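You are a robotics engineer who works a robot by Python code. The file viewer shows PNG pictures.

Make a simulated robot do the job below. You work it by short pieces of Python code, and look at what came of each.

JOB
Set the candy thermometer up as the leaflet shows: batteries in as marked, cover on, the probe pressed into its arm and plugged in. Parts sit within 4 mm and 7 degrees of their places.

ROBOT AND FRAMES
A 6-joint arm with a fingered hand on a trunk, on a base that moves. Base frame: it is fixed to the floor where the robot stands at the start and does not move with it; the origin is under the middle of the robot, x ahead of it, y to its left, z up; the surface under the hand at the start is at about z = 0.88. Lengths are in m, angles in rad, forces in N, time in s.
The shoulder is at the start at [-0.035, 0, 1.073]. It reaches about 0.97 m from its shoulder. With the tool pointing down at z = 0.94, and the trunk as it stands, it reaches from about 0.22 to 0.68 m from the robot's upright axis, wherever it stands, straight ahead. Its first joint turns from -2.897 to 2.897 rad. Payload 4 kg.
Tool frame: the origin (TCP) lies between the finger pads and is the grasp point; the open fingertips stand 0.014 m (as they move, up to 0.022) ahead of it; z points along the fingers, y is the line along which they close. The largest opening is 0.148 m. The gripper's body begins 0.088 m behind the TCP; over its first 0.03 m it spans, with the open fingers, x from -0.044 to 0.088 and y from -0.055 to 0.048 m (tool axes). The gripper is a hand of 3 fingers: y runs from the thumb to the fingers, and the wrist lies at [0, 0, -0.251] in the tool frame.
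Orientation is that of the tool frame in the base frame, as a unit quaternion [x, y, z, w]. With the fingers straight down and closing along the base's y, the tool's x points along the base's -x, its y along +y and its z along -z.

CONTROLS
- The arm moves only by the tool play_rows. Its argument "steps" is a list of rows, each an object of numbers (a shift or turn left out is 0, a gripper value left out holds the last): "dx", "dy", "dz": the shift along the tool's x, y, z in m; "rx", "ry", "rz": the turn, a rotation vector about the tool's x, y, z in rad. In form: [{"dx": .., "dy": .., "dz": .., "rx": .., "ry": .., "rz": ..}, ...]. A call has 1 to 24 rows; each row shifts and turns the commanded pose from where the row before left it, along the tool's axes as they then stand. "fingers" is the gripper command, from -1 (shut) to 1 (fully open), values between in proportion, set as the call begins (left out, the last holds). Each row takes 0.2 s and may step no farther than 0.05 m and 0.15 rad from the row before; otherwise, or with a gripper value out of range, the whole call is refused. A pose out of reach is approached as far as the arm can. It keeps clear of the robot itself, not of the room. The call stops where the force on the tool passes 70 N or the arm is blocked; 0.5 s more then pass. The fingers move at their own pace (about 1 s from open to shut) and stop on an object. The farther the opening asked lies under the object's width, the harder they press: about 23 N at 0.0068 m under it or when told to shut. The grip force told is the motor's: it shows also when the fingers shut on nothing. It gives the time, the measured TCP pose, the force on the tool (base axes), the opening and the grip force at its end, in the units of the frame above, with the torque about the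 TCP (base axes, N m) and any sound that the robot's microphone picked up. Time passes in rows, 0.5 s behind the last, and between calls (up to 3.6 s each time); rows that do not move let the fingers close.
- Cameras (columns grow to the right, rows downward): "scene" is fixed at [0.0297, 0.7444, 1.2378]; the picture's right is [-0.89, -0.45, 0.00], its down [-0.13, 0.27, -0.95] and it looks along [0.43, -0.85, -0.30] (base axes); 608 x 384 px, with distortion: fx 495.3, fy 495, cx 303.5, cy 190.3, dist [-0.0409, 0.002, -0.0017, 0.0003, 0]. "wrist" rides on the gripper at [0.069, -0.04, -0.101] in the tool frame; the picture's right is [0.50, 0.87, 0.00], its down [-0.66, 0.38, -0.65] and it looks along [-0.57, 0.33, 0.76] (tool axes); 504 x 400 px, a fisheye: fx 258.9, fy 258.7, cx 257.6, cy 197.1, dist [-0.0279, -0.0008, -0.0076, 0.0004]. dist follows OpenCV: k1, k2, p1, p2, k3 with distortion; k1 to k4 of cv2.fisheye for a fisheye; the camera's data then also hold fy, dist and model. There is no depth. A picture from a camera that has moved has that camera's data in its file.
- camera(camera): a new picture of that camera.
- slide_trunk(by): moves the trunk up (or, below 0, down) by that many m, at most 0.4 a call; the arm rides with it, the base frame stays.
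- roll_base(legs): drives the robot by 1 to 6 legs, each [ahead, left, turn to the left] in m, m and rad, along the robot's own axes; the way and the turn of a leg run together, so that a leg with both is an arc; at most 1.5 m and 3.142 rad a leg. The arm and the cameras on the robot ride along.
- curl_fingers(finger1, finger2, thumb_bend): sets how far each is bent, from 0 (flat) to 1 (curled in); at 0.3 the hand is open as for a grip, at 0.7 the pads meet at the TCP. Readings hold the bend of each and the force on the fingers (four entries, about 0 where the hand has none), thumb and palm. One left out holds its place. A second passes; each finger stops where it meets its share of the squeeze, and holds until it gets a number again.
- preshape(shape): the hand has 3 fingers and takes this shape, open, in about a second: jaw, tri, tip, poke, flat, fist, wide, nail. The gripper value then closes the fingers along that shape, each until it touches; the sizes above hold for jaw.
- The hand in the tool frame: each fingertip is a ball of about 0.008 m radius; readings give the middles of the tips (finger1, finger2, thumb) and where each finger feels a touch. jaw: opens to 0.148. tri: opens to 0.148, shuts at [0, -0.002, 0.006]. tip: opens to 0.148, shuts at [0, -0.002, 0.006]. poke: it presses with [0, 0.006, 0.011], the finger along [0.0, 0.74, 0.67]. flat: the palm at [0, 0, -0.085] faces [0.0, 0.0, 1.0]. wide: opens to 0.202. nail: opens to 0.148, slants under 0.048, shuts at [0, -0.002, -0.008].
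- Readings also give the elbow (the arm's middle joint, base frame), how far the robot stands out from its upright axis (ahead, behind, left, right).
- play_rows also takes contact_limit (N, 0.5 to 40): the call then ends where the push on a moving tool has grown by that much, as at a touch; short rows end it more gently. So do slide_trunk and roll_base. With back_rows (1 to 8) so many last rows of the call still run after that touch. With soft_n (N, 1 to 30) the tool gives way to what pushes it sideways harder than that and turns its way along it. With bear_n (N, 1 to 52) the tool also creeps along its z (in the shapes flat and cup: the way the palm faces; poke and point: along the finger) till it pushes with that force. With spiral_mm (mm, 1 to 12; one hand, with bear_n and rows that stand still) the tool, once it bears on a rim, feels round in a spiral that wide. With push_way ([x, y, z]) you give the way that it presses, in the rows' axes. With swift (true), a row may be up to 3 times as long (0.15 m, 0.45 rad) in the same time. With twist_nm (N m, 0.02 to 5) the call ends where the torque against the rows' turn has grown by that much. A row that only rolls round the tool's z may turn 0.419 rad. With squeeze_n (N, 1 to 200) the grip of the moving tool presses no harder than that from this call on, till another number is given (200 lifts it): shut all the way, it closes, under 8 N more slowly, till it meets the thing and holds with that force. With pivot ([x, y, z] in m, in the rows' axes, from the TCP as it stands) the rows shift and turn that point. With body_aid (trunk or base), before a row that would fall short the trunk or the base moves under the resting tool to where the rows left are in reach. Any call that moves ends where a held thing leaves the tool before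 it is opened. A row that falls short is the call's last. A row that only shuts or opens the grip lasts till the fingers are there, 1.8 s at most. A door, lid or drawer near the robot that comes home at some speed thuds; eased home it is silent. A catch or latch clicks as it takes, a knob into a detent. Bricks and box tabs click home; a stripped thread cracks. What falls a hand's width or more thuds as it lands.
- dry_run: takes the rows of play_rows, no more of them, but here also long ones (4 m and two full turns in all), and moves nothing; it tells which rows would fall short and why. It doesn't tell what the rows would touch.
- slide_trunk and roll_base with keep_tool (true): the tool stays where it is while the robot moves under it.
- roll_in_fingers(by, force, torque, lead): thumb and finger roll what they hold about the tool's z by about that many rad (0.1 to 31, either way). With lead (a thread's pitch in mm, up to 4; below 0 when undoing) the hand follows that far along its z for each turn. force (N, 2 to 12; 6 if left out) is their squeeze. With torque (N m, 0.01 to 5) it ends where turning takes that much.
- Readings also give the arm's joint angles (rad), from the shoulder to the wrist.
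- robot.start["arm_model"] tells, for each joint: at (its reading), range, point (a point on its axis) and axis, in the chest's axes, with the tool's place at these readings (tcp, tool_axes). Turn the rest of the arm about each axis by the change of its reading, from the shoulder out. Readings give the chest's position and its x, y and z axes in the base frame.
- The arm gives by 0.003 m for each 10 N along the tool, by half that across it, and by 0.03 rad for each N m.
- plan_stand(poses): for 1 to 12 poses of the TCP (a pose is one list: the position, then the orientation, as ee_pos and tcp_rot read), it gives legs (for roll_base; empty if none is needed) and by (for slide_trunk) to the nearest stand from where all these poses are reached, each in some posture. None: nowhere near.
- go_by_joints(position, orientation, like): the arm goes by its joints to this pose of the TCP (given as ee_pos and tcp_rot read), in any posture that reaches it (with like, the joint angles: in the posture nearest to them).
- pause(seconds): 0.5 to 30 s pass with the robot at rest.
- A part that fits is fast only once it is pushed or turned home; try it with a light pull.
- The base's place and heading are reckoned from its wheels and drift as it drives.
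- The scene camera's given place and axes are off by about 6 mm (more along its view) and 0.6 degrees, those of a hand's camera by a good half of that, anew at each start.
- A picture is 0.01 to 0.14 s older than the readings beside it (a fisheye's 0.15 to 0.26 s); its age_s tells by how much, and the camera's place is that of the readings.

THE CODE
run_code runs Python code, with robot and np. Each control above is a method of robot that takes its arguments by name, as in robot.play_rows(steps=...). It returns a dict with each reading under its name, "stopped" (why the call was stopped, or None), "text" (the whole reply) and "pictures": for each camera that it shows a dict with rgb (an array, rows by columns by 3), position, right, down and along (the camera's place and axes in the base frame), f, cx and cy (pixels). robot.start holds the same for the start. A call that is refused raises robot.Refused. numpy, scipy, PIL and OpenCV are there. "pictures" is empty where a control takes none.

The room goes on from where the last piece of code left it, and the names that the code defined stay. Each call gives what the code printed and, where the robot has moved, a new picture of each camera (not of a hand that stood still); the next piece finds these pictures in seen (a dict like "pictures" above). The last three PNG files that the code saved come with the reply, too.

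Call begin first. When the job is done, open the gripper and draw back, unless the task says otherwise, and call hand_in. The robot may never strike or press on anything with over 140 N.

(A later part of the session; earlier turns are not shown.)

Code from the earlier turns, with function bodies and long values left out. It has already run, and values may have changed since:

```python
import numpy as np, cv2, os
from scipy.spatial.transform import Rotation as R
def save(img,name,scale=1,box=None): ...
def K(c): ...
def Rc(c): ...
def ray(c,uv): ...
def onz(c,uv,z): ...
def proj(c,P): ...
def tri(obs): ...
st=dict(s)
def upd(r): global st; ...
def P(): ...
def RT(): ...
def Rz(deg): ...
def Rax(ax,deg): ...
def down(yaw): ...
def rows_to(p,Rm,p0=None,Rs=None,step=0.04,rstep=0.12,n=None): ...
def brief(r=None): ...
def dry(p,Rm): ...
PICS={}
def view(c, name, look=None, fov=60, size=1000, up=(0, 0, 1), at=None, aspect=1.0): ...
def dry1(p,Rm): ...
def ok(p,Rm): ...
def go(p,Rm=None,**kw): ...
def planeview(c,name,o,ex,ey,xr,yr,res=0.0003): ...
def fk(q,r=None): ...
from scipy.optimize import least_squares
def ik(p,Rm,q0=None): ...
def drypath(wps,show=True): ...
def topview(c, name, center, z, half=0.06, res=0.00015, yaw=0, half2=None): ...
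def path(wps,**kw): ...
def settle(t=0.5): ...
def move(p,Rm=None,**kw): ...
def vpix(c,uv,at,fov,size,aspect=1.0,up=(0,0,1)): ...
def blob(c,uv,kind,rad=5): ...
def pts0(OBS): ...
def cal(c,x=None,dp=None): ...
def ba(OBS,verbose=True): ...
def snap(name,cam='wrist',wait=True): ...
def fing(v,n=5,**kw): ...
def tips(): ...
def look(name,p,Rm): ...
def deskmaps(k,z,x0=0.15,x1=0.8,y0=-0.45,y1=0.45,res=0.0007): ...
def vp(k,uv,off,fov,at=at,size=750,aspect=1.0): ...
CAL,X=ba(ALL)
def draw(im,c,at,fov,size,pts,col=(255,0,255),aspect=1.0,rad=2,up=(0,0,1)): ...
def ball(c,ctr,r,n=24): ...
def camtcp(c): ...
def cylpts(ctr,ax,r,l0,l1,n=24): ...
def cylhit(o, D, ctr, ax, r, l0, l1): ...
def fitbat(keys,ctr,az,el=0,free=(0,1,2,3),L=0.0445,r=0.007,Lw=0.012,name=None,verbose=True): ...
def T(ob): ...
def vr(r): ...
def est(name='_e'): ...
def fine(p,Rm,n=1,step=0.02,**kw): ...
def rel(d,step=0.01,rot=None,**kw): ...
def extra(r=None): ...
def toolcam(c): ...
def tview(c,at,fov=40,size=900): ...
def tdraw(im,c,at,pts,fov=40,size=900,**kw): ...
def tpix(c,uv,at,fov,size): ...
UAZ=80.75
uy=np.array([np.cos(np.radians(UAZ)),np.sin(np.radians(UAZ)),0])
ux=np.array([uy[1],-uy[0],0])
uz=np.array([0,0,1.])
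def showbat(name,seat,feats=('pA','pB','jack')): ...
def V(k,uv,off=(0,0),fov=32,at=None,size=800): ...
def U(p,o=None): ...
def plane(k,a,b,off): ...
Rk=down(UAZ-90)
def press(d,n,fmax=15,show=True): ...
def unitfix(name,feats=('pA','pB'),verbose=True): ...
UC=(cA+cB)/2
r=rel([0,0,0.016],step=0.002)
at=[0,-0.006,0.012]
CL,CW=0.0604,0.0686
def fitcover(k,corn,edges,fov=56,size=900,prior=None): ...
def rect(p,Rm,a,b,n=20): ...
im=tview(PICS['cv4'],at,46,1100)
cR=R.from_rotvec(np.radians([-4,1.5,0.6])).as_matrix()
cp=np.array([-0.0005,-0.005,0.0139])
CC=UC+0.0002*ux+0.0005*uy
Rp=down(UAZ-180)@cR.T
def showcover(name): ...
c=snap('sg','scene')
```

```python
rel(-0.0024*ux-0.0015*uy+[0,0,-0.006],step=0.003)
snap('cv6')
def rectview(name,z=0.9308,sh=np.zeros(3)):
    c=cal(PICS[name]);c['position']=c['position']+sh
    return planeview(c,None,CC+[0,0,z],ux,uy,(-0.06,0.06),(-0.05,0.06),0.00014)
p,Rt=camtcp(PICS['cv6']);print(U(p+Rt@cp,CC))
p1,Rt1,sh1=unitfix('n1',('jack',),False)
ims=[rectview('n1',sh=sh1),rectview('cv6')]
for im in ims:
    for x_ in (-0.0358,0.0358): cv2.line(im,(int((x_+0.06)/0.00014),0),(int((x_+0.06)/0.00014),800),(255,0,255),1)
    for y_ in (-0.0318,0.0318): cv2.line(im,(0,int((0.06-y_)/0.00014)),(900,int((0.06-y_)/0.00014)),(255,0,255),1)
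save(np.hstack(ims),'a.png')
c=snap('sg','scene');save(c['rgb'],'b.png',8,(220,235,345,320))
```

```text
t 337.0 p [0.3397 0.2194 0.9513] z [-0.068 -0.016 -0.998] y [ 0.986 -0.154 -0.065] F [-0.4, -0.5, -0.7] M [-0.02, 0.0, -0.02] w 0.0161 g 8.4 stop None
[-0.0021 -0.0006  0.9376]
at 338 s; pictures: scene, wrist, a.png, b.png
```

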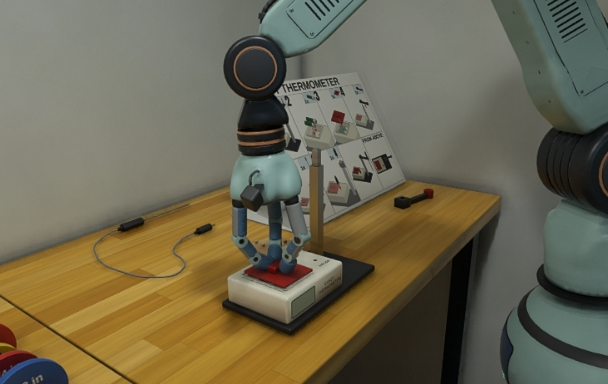

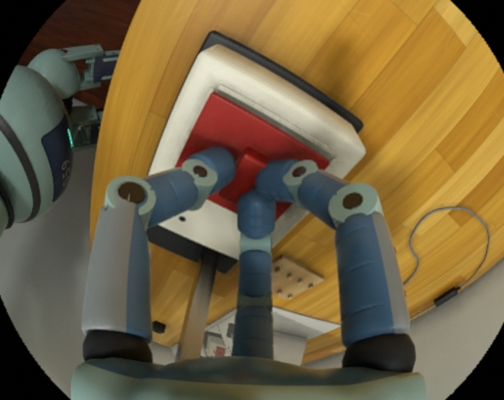

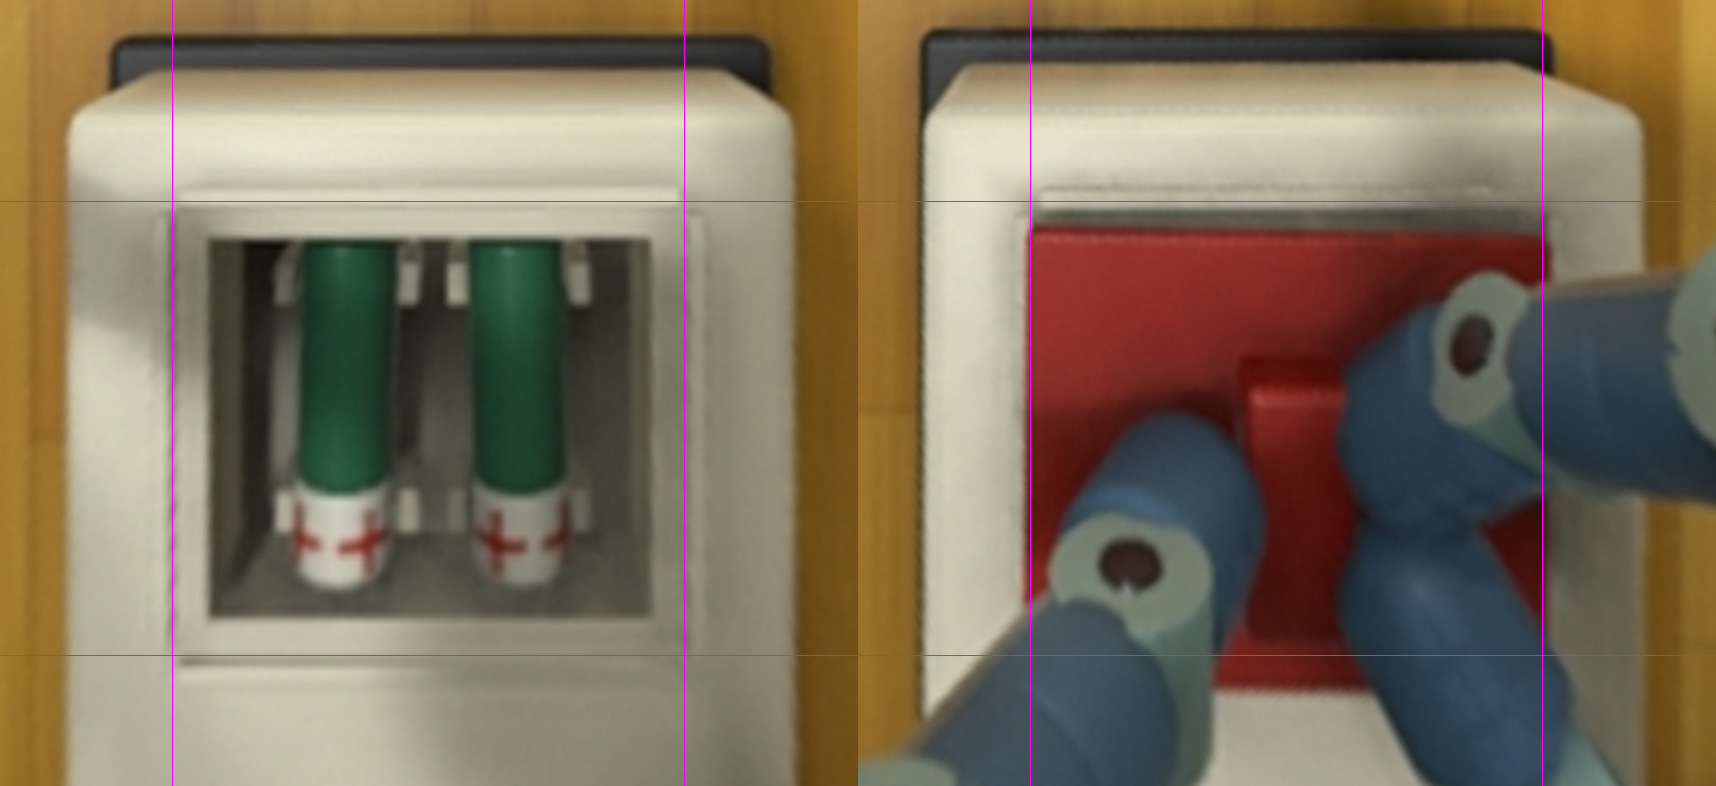

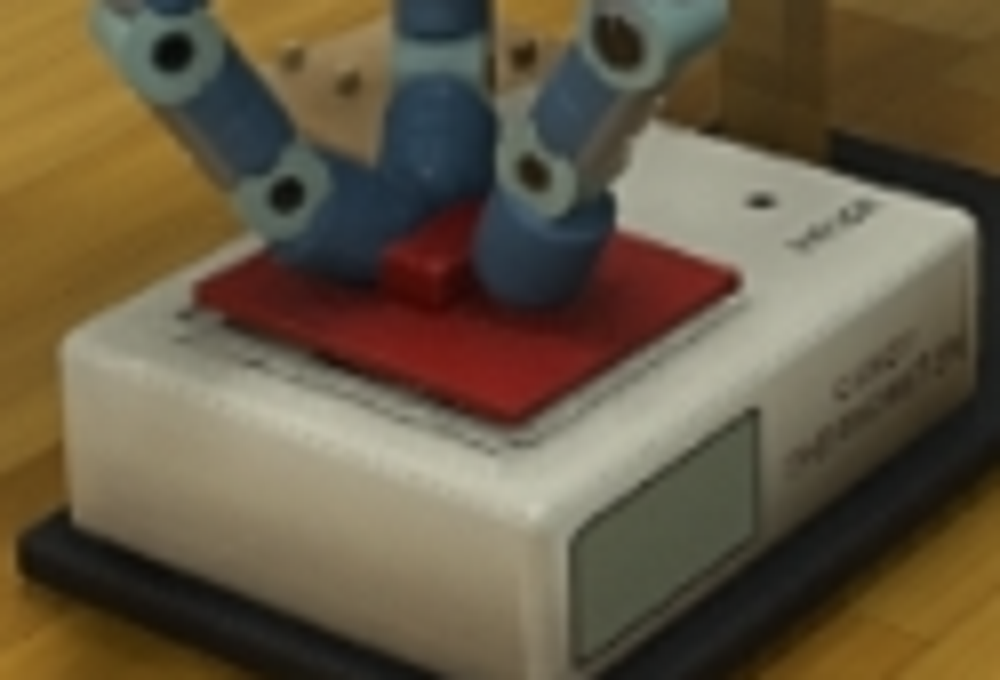

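```python
rel(0.0013*ux+0.0003*uy,rot=Rz(0.7))
r=rel([0,0,-0.008],step=0.001,contact_limit=2.0);extra(r)
r=press([0,0,-0.0007],5,4)
snap('cv7');p,Rt,sh=unitfix('cv7',('jack',));print(U(p+Rt@cp,CC))
ims=[rectview('n1',sh=sh1),rectview('cv7',sh=sh)]
for im in ims:
    for x_ in (-0.0358,0.0358): cv2.line(im,(int((x_+0.06)/0.00014),0),(int((x_+0.06)/0.00014),800),(255,0,255),1)
save(np.hstack(ims),'a.png')
c=snap('sg','scene');save(c['rgb'],'b.png',8,(220,235,345,320))
```

```text
t 338.5 p [0.3414 0.2194 0.9529] z [-0.069 -0.018 -0.997] y [ 0.988 -0.142 -0.066] F [0.8, -0.4, -0.4] M [0.0, 0.01, 0.01] w 0.0161 g 7.8 stop None
t 339.8 p [0.3419 0.2185 0.9511] z [-0.069 -0.018 -0.997] y [ 0.988 -0.142 -0.066] F [-0.6, -0.5, 0.6] M [-0.02, 0.03, -0.04] w 0.0161 g 8.2 stop stopped in row 4: the force on the tool changed by as much as was asked; the commanded pose now lies on the row's line, as far along as the tool got
    finger forces: [5.6, 4.5, 0.1, 0.1, 8.9, 0.0]
    fingertips: [[0.0066, 0.0076, 0.0039], [-0.0077, 0.0071, 0.0025], [0.0003, -0.0182, 0.0064]]
    touch: [[0.0062, 0.0028, 0.0038], [-0.0065, 0.0026, 0.0045], [-0.0002, -0.0125, 0.0066]]
    stopped in row 4: the force on the tool changed by as much as was asked; the commanded pose now lies on the row's line, as far along as the tool got
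0 [0.3429 0.2197 0.9486] fk [0.3423 0.22   0.95  ] F [ 0.28  0.24 -0.03] M [0.0, 0.02, 0.01] ff [5.4, 4.6, 0.1, 0.0, 8.6, 0.0] tip [0.0003, -0.0182, 0.0064] []
1 [0.3429 0.2197 0.9486] fk [0.3423 0.22   0.95  ] F [ 0.17 -0.23  0.93] M [-0.03, 0.0, 0.02] ff [5.4, 4.5, 0.1, 0.0, 8.6, 0.0] tip [0.0003, -0.0182, 0.0064] []
2 [0.3432 0.22   0.9484] fk [0.3421 0.22   0.9498] F [-0.75 -0.8   1.85] M [-0.01, 0.07, 0.0] ff [5.2, 4.2, 0.0, 0.0, 9.9, 0.1] tip [0.0003, -0.0182, 0.0064] ['heard: snap']
3 [0.3432 0.22   0.9484] fk [0.3421 0.22   0.9498] F [-1.35 -0.6   1.98] M [-0.01, 0.09, 0.03] ff [5.0, 4.1, 0.0, 0.0, 10.2, 0.0] tip [0.0003, -0.0182, 0.0064] []
4 [0.3432 0.2199 0.9482] fk [0.3424 0.2204 0.9497] F [-1.79  1.66  4.03] M [0.03, 0.1, -0.05] ff [5.2, 4.4, 0.0, 0.0, 12.4, 0.0] tip [0.0003, -0.0182, 0.0064] []
used ['jack'] camera shift [ 0.0015 -0.0017  0.0002] res [ 0.   0.2  0.8 -0.8  0.3]
[ 0.0017 -0.0026  0.9367]
at 344 s; pictures: scene, wrist, a.png, b.png
```

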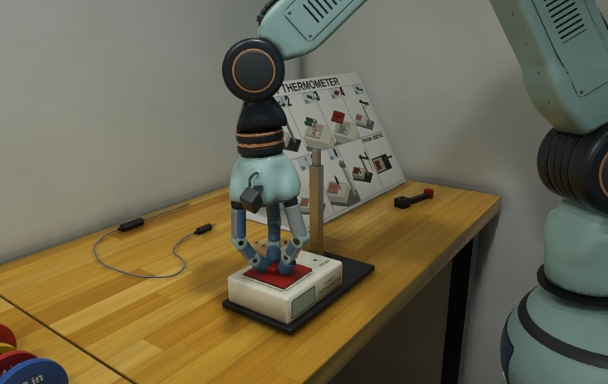

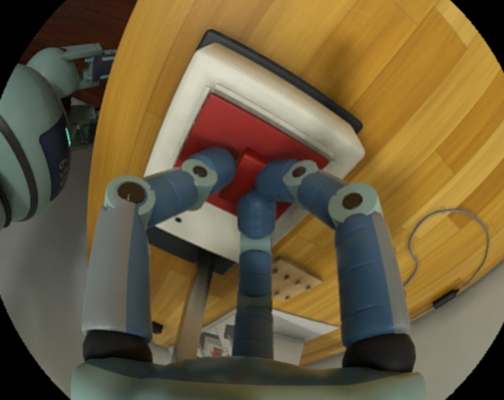

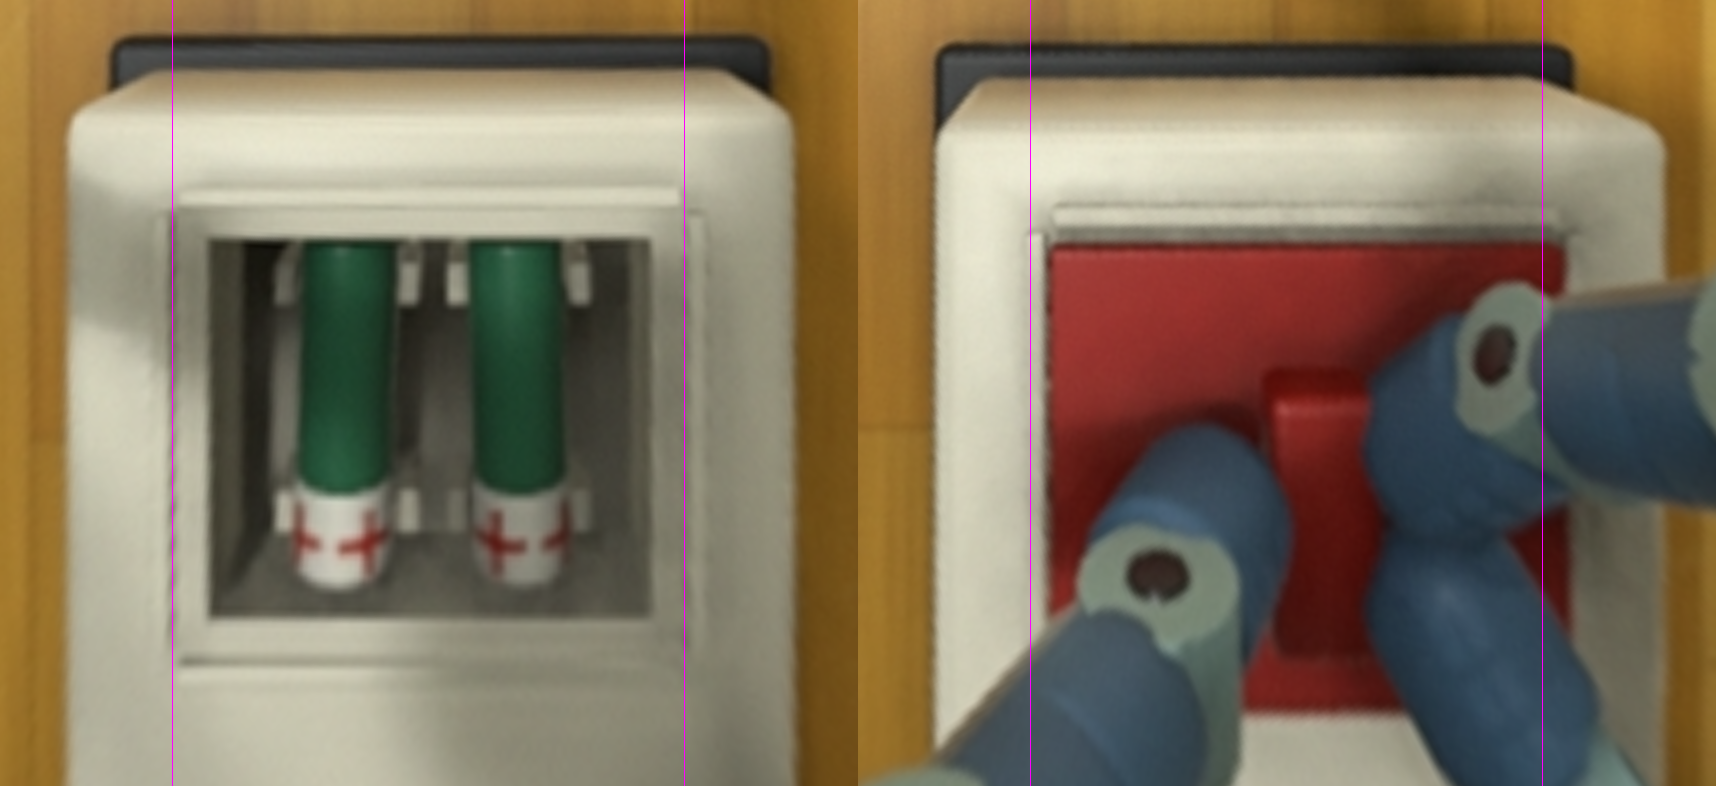

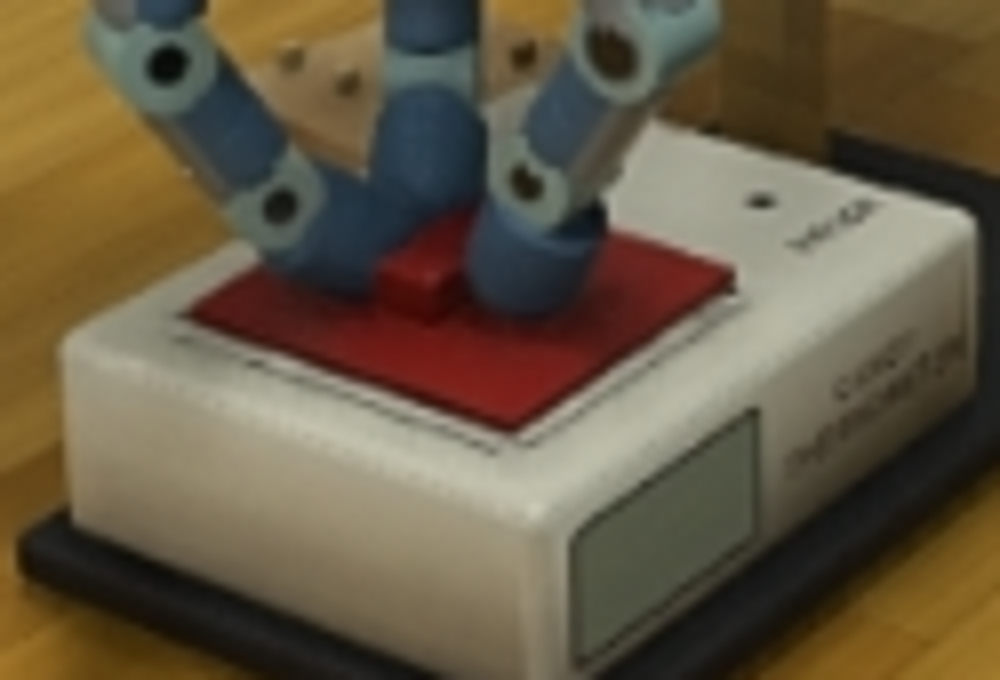

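```python
r=press(0.0005*uy-0.0002*ux,2,6)
r=press([0,0,-0.001],6,12)
snap('cv8')
ims=[rectview('cv7'),rectview('cv8')]
save(np.hstack(ims),'a.png')
c=snap('sg','scene');save(c['rgb'],'b.png',8,(220,235,345,320))
```

```text
0 [0.3434 0.22   0.9481] fk [0.3424 0.2186 0.9487] F [-2.31 -0.67  5.4 ] M [0.01, 0.12, -0.01] ff [5.2, 4.2, 0.0, 0.1, 12.9, 0.0] tip [0.0003, -0.0182, 0.0064] []
1 [0.3434 0.22   0.9481] fk [0.3432 0.219  0.9492] F [-2.31 -0.88  5.34] M [-0.02, 0.1, 0.03] ff [5.2, 4.2, 0.0, 0.1, 13.0, 0.1] tip [0.0003, -0.0182, 0.0064] []
0 [0.3432 0.22   0.9481] fk [0.3422 0.2195 0.9489] F [-1.09 -0.59  5.47] M [0.01, 0.11, 0.04] ff [5.7, 4.8, 0.1, 0.0, 12.4, 0.1] tip [0.0003, -0.0182, 0.0064] []
1 [0.3415 0.2201 0.9491] fk [0.3428 0.2189 0.9484] F [-2.12 -1.05  7.58] M [0.0, 0.16, 0.01] ff [5.6, 4.5, 0.0, 0.0, 14.8, 0.0] tip [0.0003, -0.0182, 0.0064] []
2 [0.3413 0.2201 0.9489] fk [0.3422 0.2188 0.9488] F [-1.14 -0.43  9.83] M [-0.02, 0.17, -0.01] ff [6.1, 5.3, 0.1, 0.0, 16.2, 0.0] tip [0.0003, -0.0182, 0.0064] []
3 [0.3414 0.2202 0.9487] fk [0.3424 0.2194 0.9483] F [-2.69 -1.78 12.89] M [-0.04, 0.22, 0.05] ff [5.8, 5.0, 0.0, 0.0, 18.8, 0.0] tip [0.0003, -0.0182, 0.0064] []
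at 349 s; pictures: scene, wrist, a.png, b.png
```

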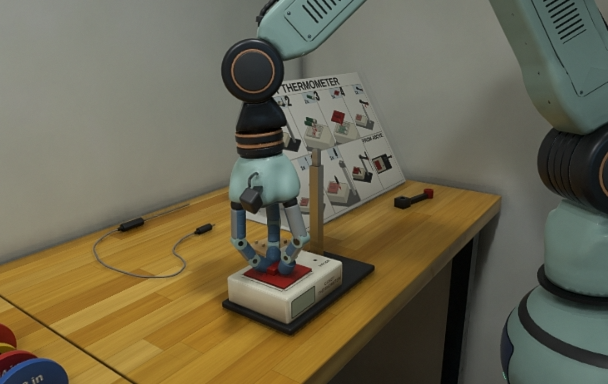

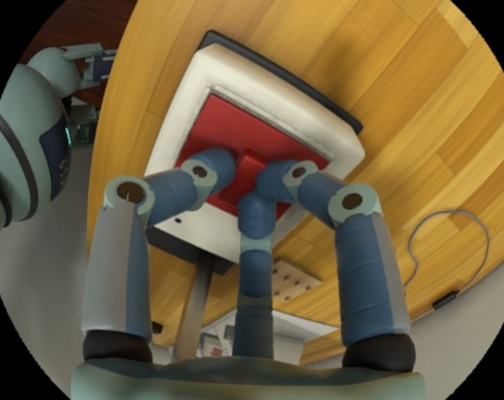

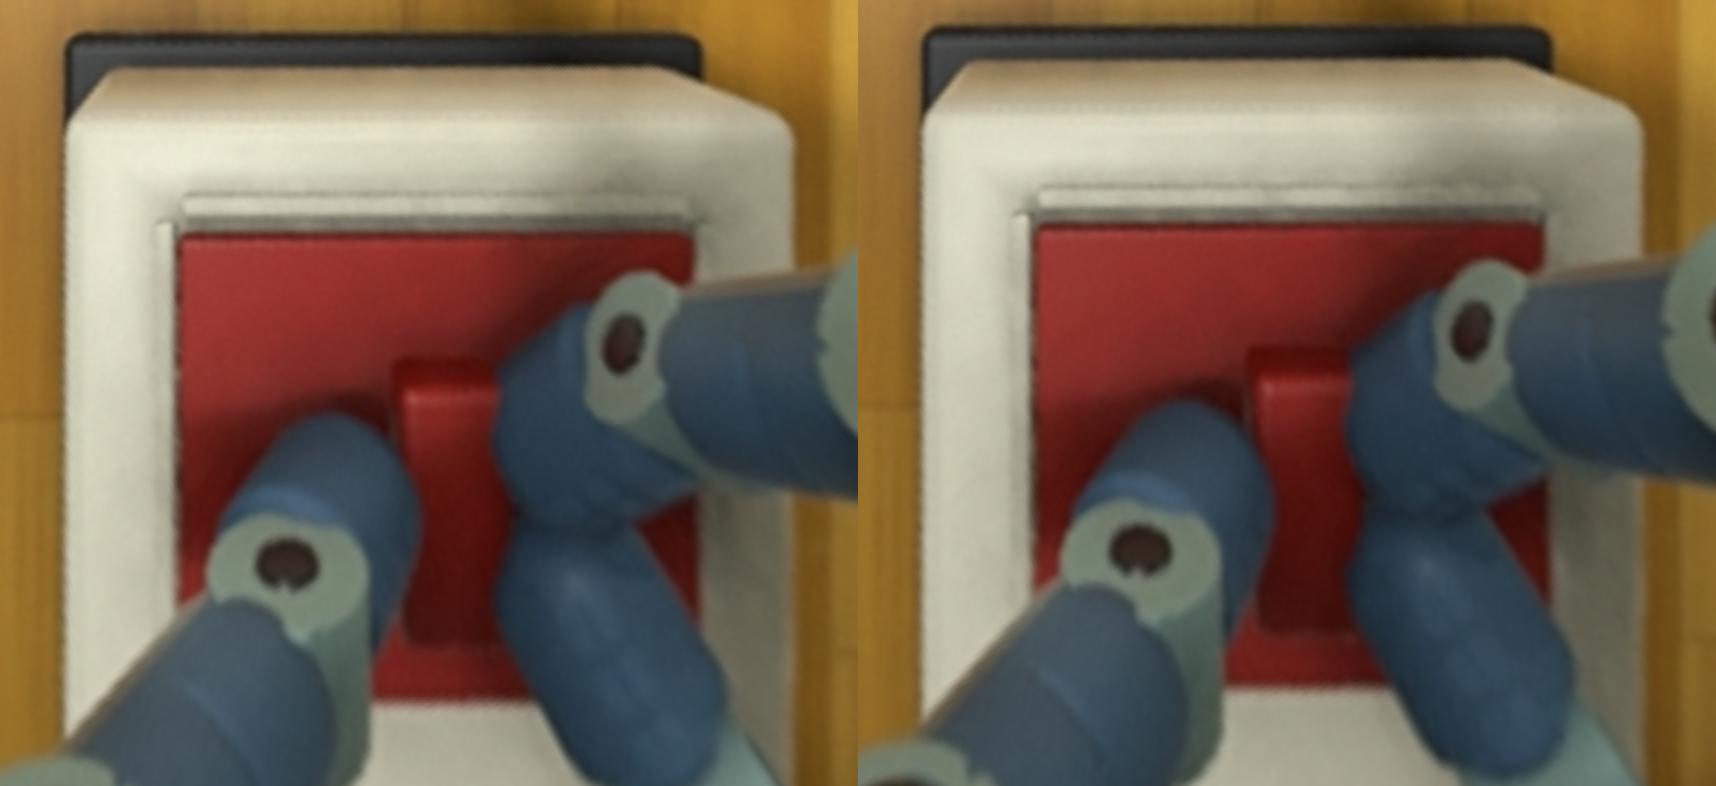

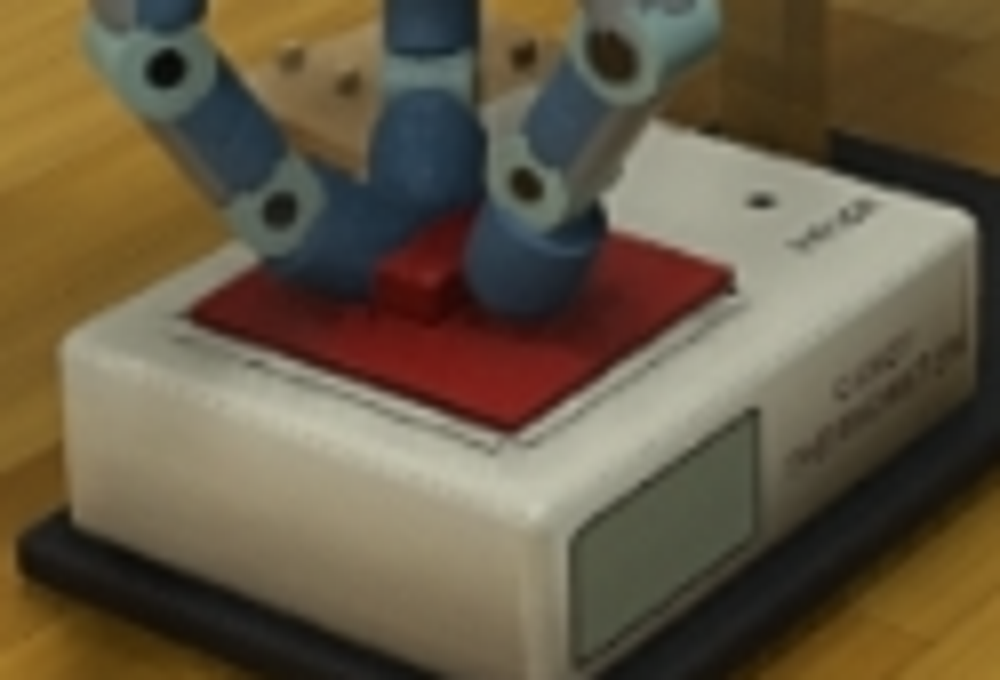

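```python
r=press([0,0,0.001],5,2.0)
fing(vr(0.028));extra()
rel([0,0,0.035],step=0.007)
path([([0.34,0.235,0.985],down(-90))]);fing(0.7)
look('cv9',[0.35,0.222,0.97],down(-39))
look('cv10',[0.35,0.245,0.975],down(40))
ims=[]
for k in ('cv9','cv10'):
    p,Rt,sh=unitfix(k,('jack',));ims.append(rectview(k,z=0.932,sh=sh))
save(np.hstack(ims),'a.png')
c=snap('sg','scene');save(c['rgb'],'b.png',8,(220,235,345,320))
```

```text
0 [0.3414 0.2202 0.9488] fk [0.3427 0.2192 0.9482] F [-2.44 -1.75 11.35] M [0.02, 0.19, 0.04] ff [5.7, 4.9, 0.0, 0.0, 17.2, 0.0] tip [0.0003, -0.0182, 0.0064] []
1 [0.3413 0.2202 0.9488] fk [0.3419 0.2188 0.9479] F [-1.19 -0.33 10.25] M [0.01, 0.18, 0.02] ff [6.3, 5.3, 0.0, 0.0, 16.6, 0.1] tip [0.0003, -0.0182, 0.0064] []
2 [0.3415 0.2202 0.9488] fk [0.3425 0.2196 0.9487] F [ 0.21 -0.21  8.05] M [-0.02, 0.11, 0.02] ff [6.0, 5.3, 0.0, 0.0, 13.8, 0.0] tip [0.0003, -0.0182, 0.0064] []
3 [0.3414 0.2203 0.949 ] fk [0.3423 0.22   0.9474] F [ 2.31 -1.06  2.58] M [-0.01, 0.06, 0.04] ff [6.5, 5.8, 0.0, 0.1, 8.7, 0.0] tip [0.0003, -0.0182, 0.0064] []
4 [0.3416 0.2202 0.949 ] fk [0.3428 0.2197 0.9479] F [ 0.32 -0.91  2.28] M [-0.01, 0.03, -0.01] ff [5.9, 5.3, 0.0, 0.0, 9.5, 0.0] tip [0.0003, -0.0182, 0.0064] []
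    mean force: [0.01, 0.17, 4.82]
    finger forces: [6.0, 3.0, 0.1, 0.0, 0.0, 0.0]
    fingertips: [[0.0263, 0.0148, 0.0065], [-0.0261, 0.0142, 0.0058], [0.0005, -0.0283, 0.0057]]
    touch: [[0.0235, 0.0181, 0.0163], [-0.0236, 0.0171, 0.0152], -]
t 356.7 p [0.3407 0.2195 0.9814] z [-0.069 -0.018 -0.997] y [ 0.987 -0.143 -0.066] F [0.1, -0.8, -0.4] M [0.03, -0.01, 0.0] w 0.0402 g 0.1 stop None
t 358.0 p [0.3413 0.2339 0.9865] z [ 0.003  0.003 -1.   ] y [1.    0.006 0.003] F [-0.3, -0.3, -0.5] M [-0.01, 0.0, -0.01] w 0.0402 g 0.1 stop None
t 362.5 p [0.3484 0.2245 0.9695] z [-0.009 -0.001 -1.   ] y [ 0.633  0.774 -0.006] F [-0.5, 0.6, 0.1] M [-0.04, 0.05, -0.01] w 0.1245 g 0.1 stop None
t 365.7 p [0.3513 0.2439 0.9758] z [ 0.007 -0.002 -1.   ] y [-0.646  0.763 -0.006] F [0.4, -0.2, 0.1] M [-0.04, -0.02, -0.04] w 0.1245 g 0.2 stop None
used ['jack'] camera shift [ 0.0004  0.0005 -0.    ] res [ 0.   0.   0.2  0.3 -0. ]
used [] camera shift [0. 0. 0.] res [0. 0. 0.]
at 366 s; pictures: scene, wrist, a.png, b.png
```

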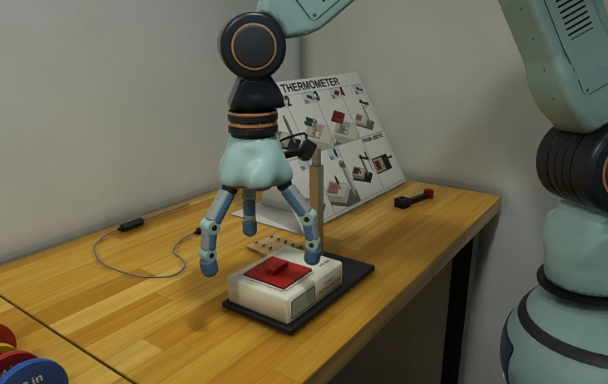

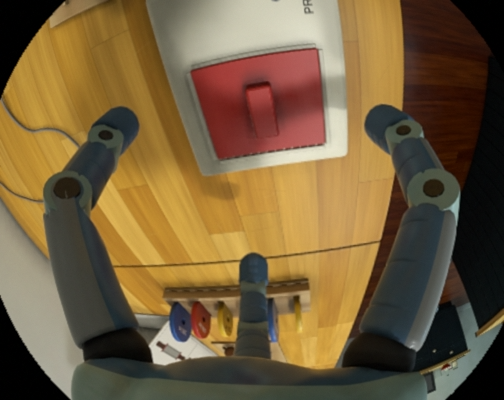

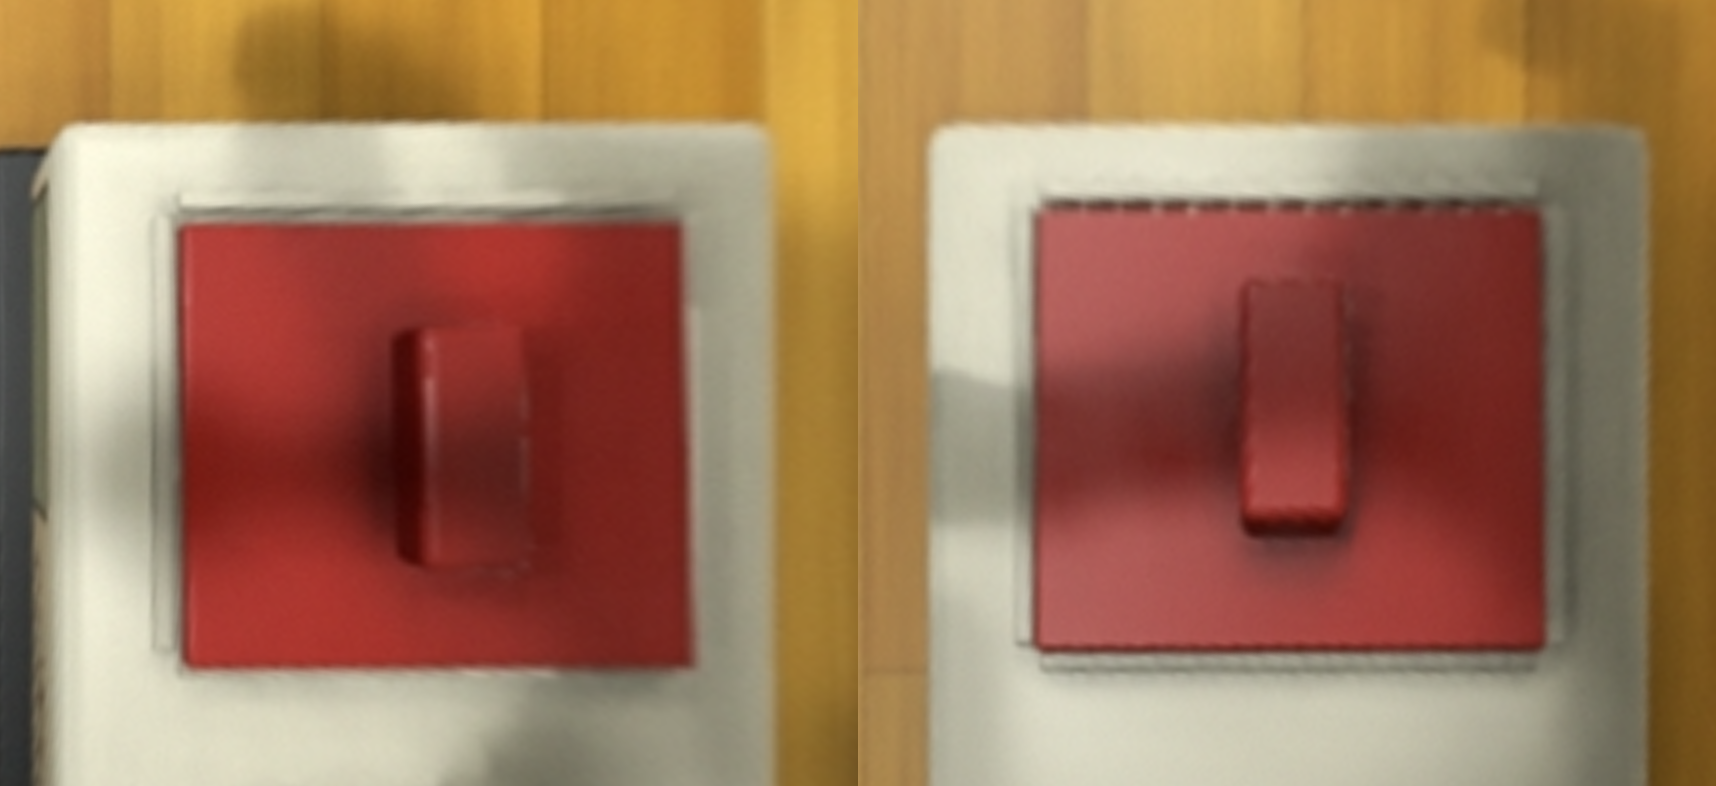

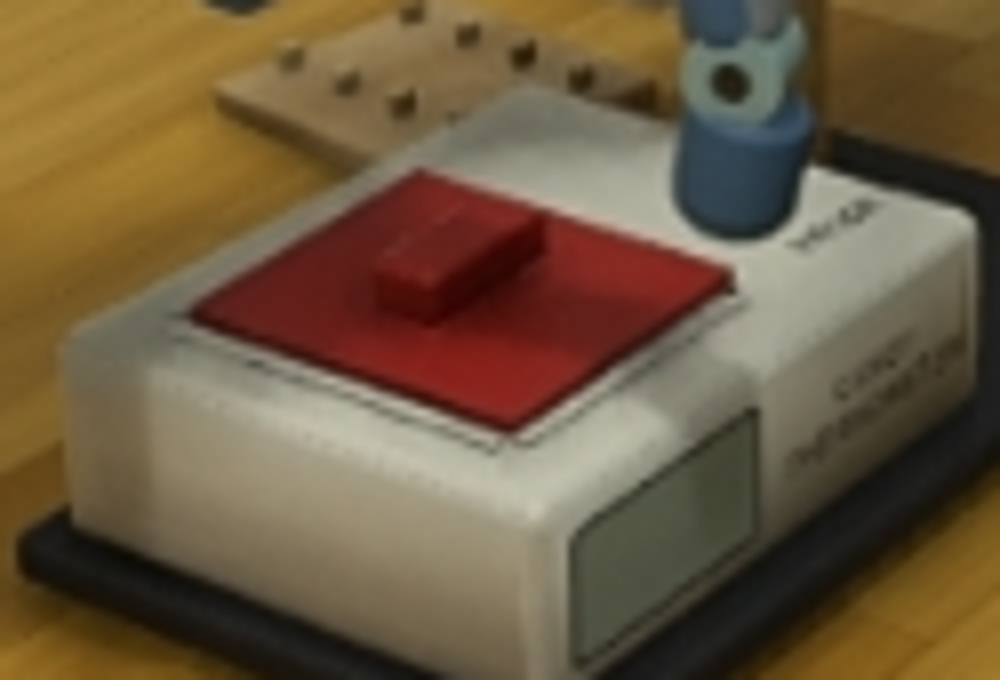

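```python
path([([0.345,0.22,0.99],Rk)])
upd(robot.preshape(shape='poke'))
fine(CC-0.032*uy+[0,0,0.965],Rk)
r=rel([0,0,-0.018],step=0.0015,contact_limit=1.8);print(est()[0])
rel([0,0,0.0015])
r=rel(0.012*uy,step=0.001,contact_limit=1.8);extra(r);print(U(est()[0],CC))
snap('cv11');c=snap('sg','scene');save(c['rgb'],'b.png',8,(220,235,345,320))
```

```text
t 368.8 p [0.3435 0.2203 0.9898] z [ 0.     0.002 -1.   ] y [0.159 0.987 0.002] F [-0.2, 0.3, -0.2] M [-0.02, 0.02, 0.0] w 0.1245 g 0.0 stop None
est [0.3316 0.1905 0.9658] err [0.0002 0.0002 0.0008] rot err deg [-0.03 -0.09 -0.15] F [-0.2, 0.5, 0.0]
t 375.2 p [0.3324 0.1896 0.9502] z [ 0.002 -0.002 -1.   ] y [ 0.163  0.987 -0.002] F [0.1, -0.3, 0.1] M [0.03, -0.02, 0.01] w 0.0 g 0.0 stop stopped in row 13: the force on the tool changed by as much as was asked; the commanded pose now lies on the row's line, as far along as the tool got
[0.3319 0.1903 0.9505]
t 375.6 p [0.3318 0.1886 0.9519] z [ 0.002 -0.002 -1.   ] y [ 0.163  0.987 -0.002] F [-0.8, 0.0, 0.3] M [0.03, 0.03, -0.03] w 0.0 g 0.0 stop None
t 378.4 p [0.3333 0.1988 0.9519] z [ 0.002 -0.002 -1.   ] y [ 0.163  0.987 -0.002] F [-0.3, -1.8, -0.7] M [-0.04, -0.05, 0.0] w 0.0 g 0.0 stop stopped in row 12: the force on the tool changed by as much as was asked; the commanded pose now lies on the row's line, as far along as the tool got
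    finger forces: [0.0, 0.1, 0.0, 0.0, 1.7, 0.1]
    fingertips: [[0.0176, 0.0089, -0.0325], [-0.0164, 0.0102, -0.0319], [0.0003, -0.0015, 0.0067]]
    touch: [-, -, [0.0001, 0.0061, 0.006]]
    stopped in row 12: the force on the tool changed by as much as was asked; the commanded pose now lies on the row's line, as far along as the tool got
[ 0.0008 -0.0236  0.9521]
at 379 s; pictures: scene, wrist, b.png
```

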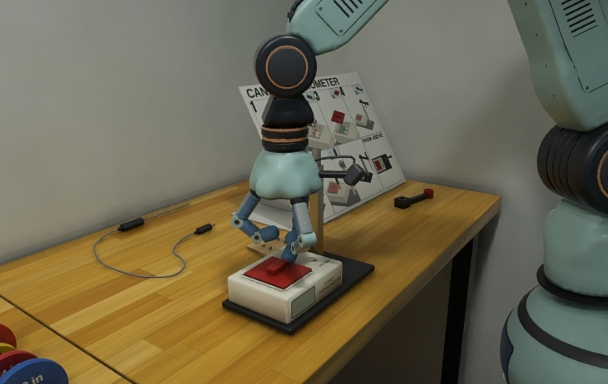

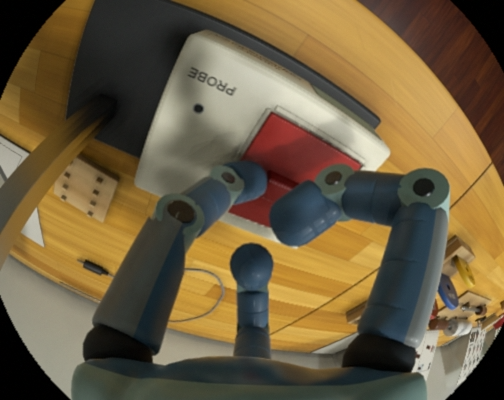

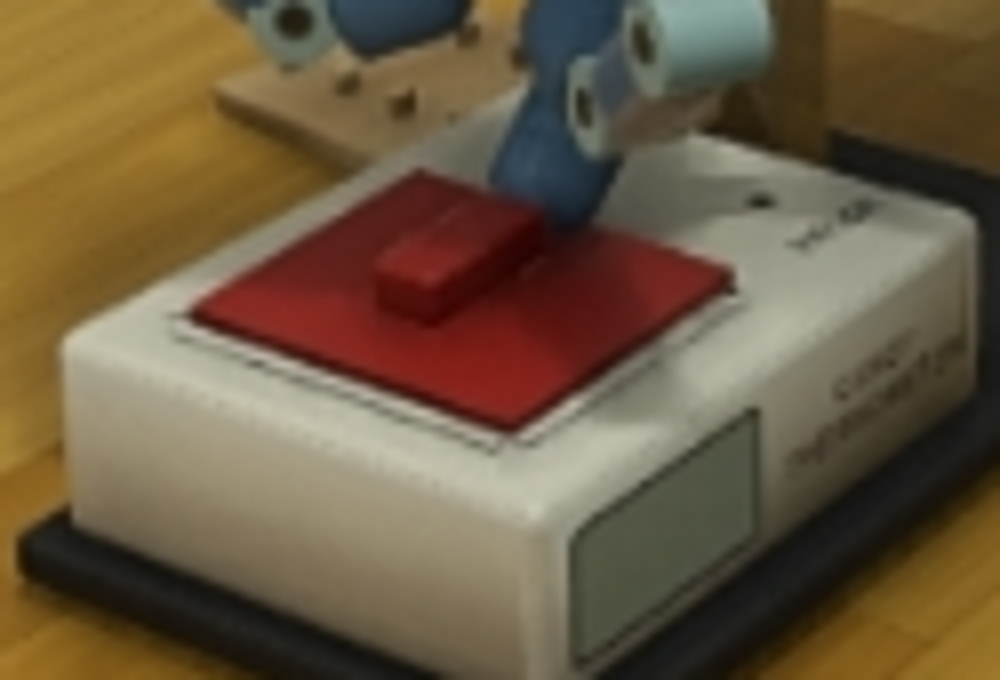

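```python
S_a=PICS['sg']['rgb'].copy()
r=press(0.0005*uy,6,4.5)
c=snap('sg','scene');save(np.hstack([S_a[235:320,220:345],c['rgb'][235:320,220:345]]),'b.png',7)
```

```text
0 [0.3329 0.1983 0.9515] fk [0.3324 0.1975 0.9508] F [ 0.52 -3.11  0.38] M [-0.03, -0.03, 0.03] ff [0.1, 0.1, 0.0, 0.0, 3.3, 0.1] tip [0.0001, -0.0004, 0.0061] []
1 [0.3332 0.1985 0.9516] fk [0.3331 0.1979 0.9516] F [-0.58 -3.8   0.47] M [-0.04, 0.01, 0.01] ff [0.0, 0.0, 0.0, 0.0, 3.5, 0.1] tip [0.0001, -0.0004, 0.0061] []
2 [0.3332 0.1987 0.9514] fk [0.333  0.1979 0.9508] F [-0.74 -3.54 -0.25] M [-0.01, 0.01, 0.04] ff [0.1, 0.0, 0.0, 0.1, 3.3, 0.0] tip [0.0001, -0.0004, 0.0061] []
3 [0.3334 0.1987 0.9517] fk [0.3334 0.198  0.9514] F [-1.01 -4.    1.09] M [0.0, 0.02, -0.01] ff [0.0, 0.0, 0.0, 0.0, 4.6, 0.0] tip [0.0001, -0.0004, 0.0061] []
4 [0.3334 0.1981 0.9519] fk [0.3337 0.1987 0.9512] F [-1.42 -6.1   1.97] M [-0.03, 0.0, 0.01] ff [0.0, 0.0, 0.1, 0.0, 6.5, 0.0] tip [0.0004, -0.0008, 0.0073] []
at 384 s; pictures: scene, wrist, b.png
```

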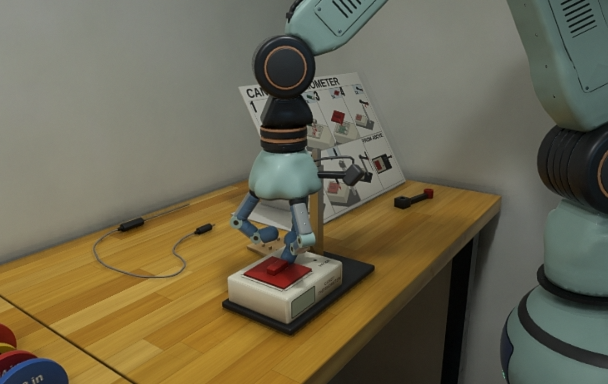

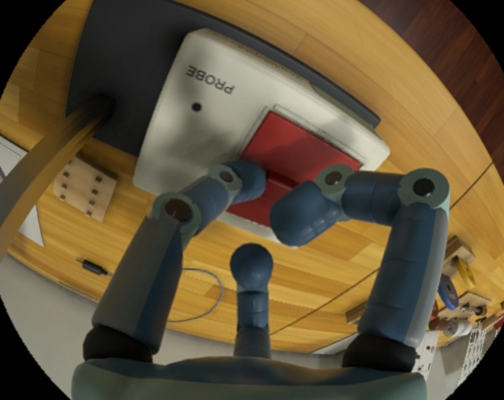

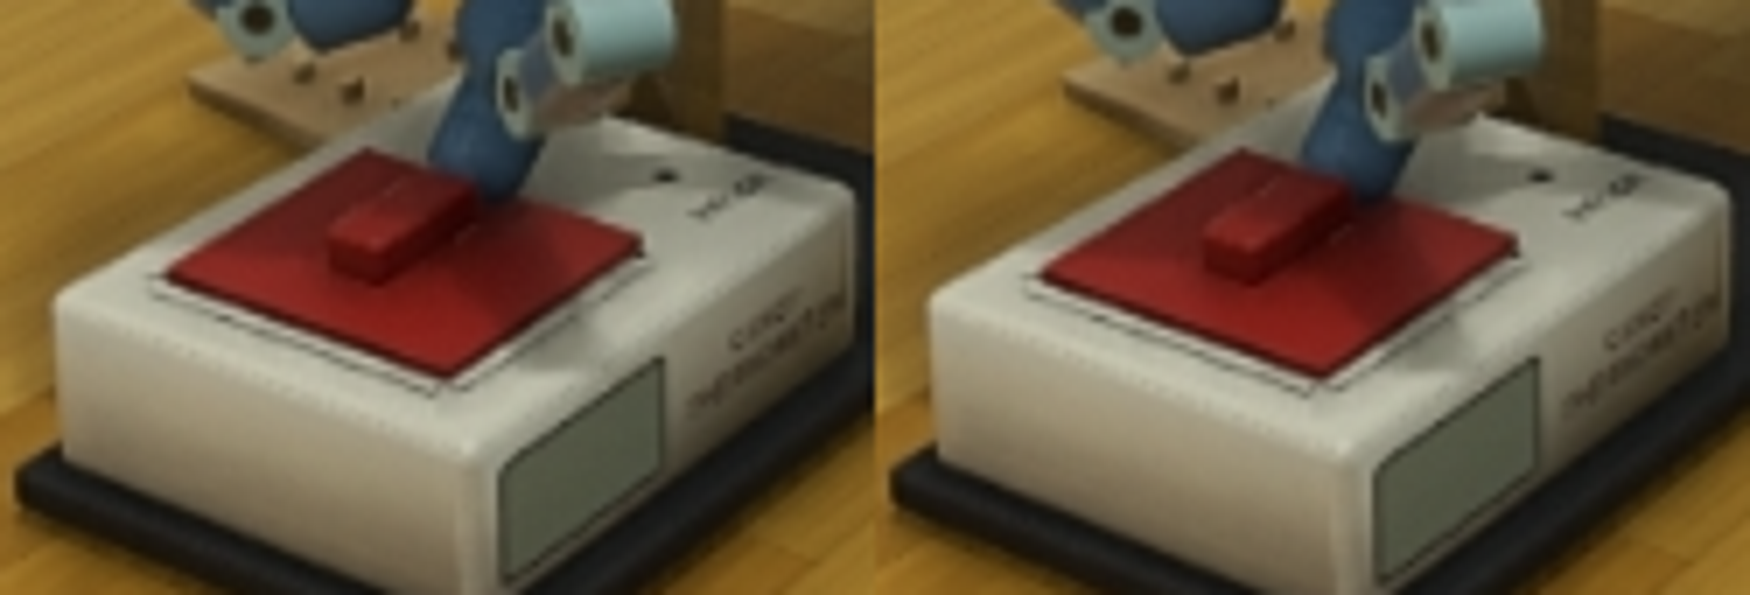

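```python
rel(-0.006*uy,step=0.003);rel([0,0,0.018])
def touch(xy,z0=0.957,dz=0.016,F=3):
    fine(np.r_[xy[:2],0.97],Rk);rel([0,0,z0-0.97])
    r=upd(robot.play_rows(steps=rows_to(P()-[0,0,dz],RT(),step=0.001),contact_limit=2.0))
    r=press([0,0,-0.0007],4,F,show=False)
    e=est()[0];print('TOUCH',U(e,CC),'fk',fk(st['joint angles'])[0][2].round(4),r.get('mean force'),st['fingertips'][2])
    rel([0,0,0.02]);return e
import io,contextlib
for a_,b_ in ((0.022,-0.024),(0.022,0.024),(-0.022,0.024),(-0.022,-0.024),(0,-0.048)):
    buf=io.StringIO()
    with contextlib.redirect_stdout(buf): touch(CC+a_*ux+b_*uy)
    print([l for l in buf.getvalue().split('\n') if 'TOUCH' in l])
```

```text
t 384.8 p [0.3323 0.1938 0.9507] z [ 0.002 -0.002 -1.   ] y [ 0.163  0.987 -0.002] F [0.3, -2.3, -1.7] M [-0.05, 0.04, -0.01] w 0.0 g 0.1 stop None
t 385.5 p [0.3326 0.195  0.9699] z [ 0.002 -0.    -1.   ] y [0.163 0.987 0.   ] F [-0.9, 0.7, 1.1] M [-0.02, -0.01, -0.03] w 0.0 g 0.0 stop None
['TOUCH [ 0.0223 -0.0246  0.95  ] fk 0.9495 [-0.17, -1.23, 4.96] [-0.0001, 0.001, 0.0057]']
['TOUCH [0.0213 0.0234 0.9482] fk 0.9476 [-1.06, -0.67, 3.35] [0.0, 0.0001, 0.0062]']
['TOUCH [-0.0203  0.0244  0.949 ] fk 0.9486 [0.07, -2.63, 5.93] [0.0, 0.0007, 0.0055]']
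['TOUCH [-0.021  -0.025   0.9502] fk 0.9495 [-0.85, -0.48, 3.01] [0.0001, 0.0003, 0.0061]']
['TOUCH [ 0.0007 -0.0472  0.9445] fk 0.9436 [0.35, -0.01, 5.17] [-0.0001, 0.001, 0.0064]']
at 425 s; pictures: scene, wrist
```

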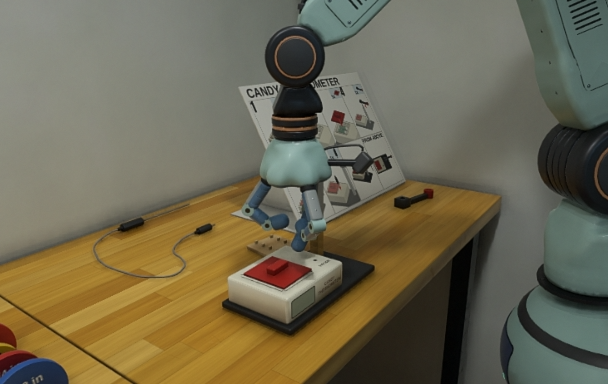

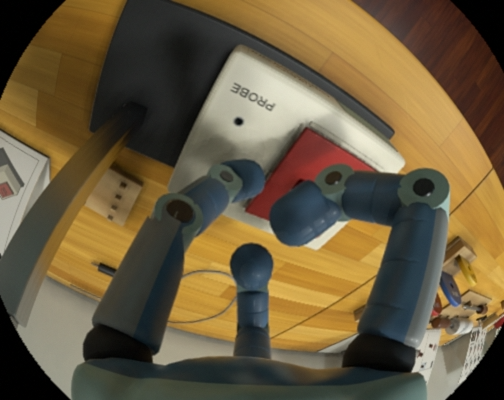

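```python
fine(CC-0.0245*uy+[0,0,0.965],Rk)
r=rel([0,0,-0.018],step=0.001,contact_limit=2.0)
r=press([0,0,-0.001],8,16)
print(U(est()[0],CC))
rel([0,0,0.04],step=0.008)
c=snap('sg','scene');save(np.hstack([S_a[235:320,220:345],c['rgb'][235:320,220:345]]),'b.png',7)
```

```text
est [0.3335 0.1983 0.9647] err [ 0.0009  0.0006 -0.0003] rot err deg [-0.09  0.32  0.36] F [0.3, 1.1, -0.1]
t 429.0 p [0.3317 0.1984 0.9545] z [-0.004 -0.002 -1.   ] y [ 0.156  0.988 -0.002] F [-0.8, -0.8, 1.6] M [0.02, 0.02, 0.0] w 0.0 g 0.1 stop stopped in row 13: the force on the tool changed by as much as was asked; the commanded pose now lies on the row's line, as far along as the tool got
0 [0.3316 0.198  0.954 ] fk [0.3323 0.1971 0.9533] F [ 0.02 -1.12  1.4 ] M [-0.01, 0.0, 0.0] ff [0.1, 0.1, 0.1, 0.0, 1.5, 0.1] tip [0.0003, 0.0, 0.0056] []
1 [0.3324 0.1977 0.9542] fk [0.3331 0.1966 0.9532] F [ 0.11 -1.32  1.56] M [-0.02, -0.02, -0.01] ff [0.0, 0.0, 0.0, 0.0, 1.7, 0.1] tip [0.0003, 0.0, 0.0056] []
2 [0.3324 0.1958 0.9523] fk [0.3335 0.197  0.9526] F [-0.56 -1.93  1.86] M [-0.03, 0.0, 0.02] ff [0.1, 0.1, 0.0, 0.0, 2.1, 0.1] tip [0.0003, 0.0, 0.0056] []
3 [0.3326 0.1969 0.9513] fk [0.3331 0.1971 0.9508] F [-0.53 -1.91  1.29] M [0.02, -0.02, 0.02] ff [0.0, 0.0, 0.1, 0.0, 1.6, 0.0] tip [0.0003, 0.0, 0.0056] []
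4 [0.3328 0.1975 0.9507] fk [0.333  0.1965 0.9503] F [ 0.29 -2.18  1.5 ] M [0.0, 0.01, 0.0] ff [0.0, 0.0, 0.1, 0.0, 2.5, 0.0] tip [0.0003, 0.0, 0.0056] []
5 [0.3323 0.196  0.9509] fk [0.3329 0.1967 0.9495] F [-0.4  -2.15  3.3 ] M [0.01, 0.05, -0.01] ff [0.0, 0.0, 0.0, 0.0, 4.2, 0.1] tip [0.0003, 0.0, 0.0056] []
6 [0.3323 0.1961 0.951 ] fk [0.3327 0.1965 0.9493] F [-1.23 -3.87  5.45] M [-0.03, -0.02, 0.02] ff [0.2, 0.0, 0.0, 0.1, 7.6, 0.0] tip [0.0003, 0.0, 0.0056] []
7 [0.3323 0.1962 0.951 ] fk [0.3347 0.197  0.952 ] F [-1.21 -4.17  7.62] M [-0.01, 0.02, -0.02] ff [0.0, 0.1, 0.0, 0.1, 8.6, 0.0] tip [-0.0004, 0.0013, 0.0068] []
[ 0.0012 -0.0251  0.9512]
t 436.6 p [0.3328 0.1973 0.9862] z [-0.004  0.    -1.   ] y [ 0.156  0.988 -0.   ] F [-0.6, -0.1, 0.2] M [-0.01, -0.02, -0.01] w 0.0 g 0.1 stop None
at 437 s; pictures: scene, wrist, b.png
```

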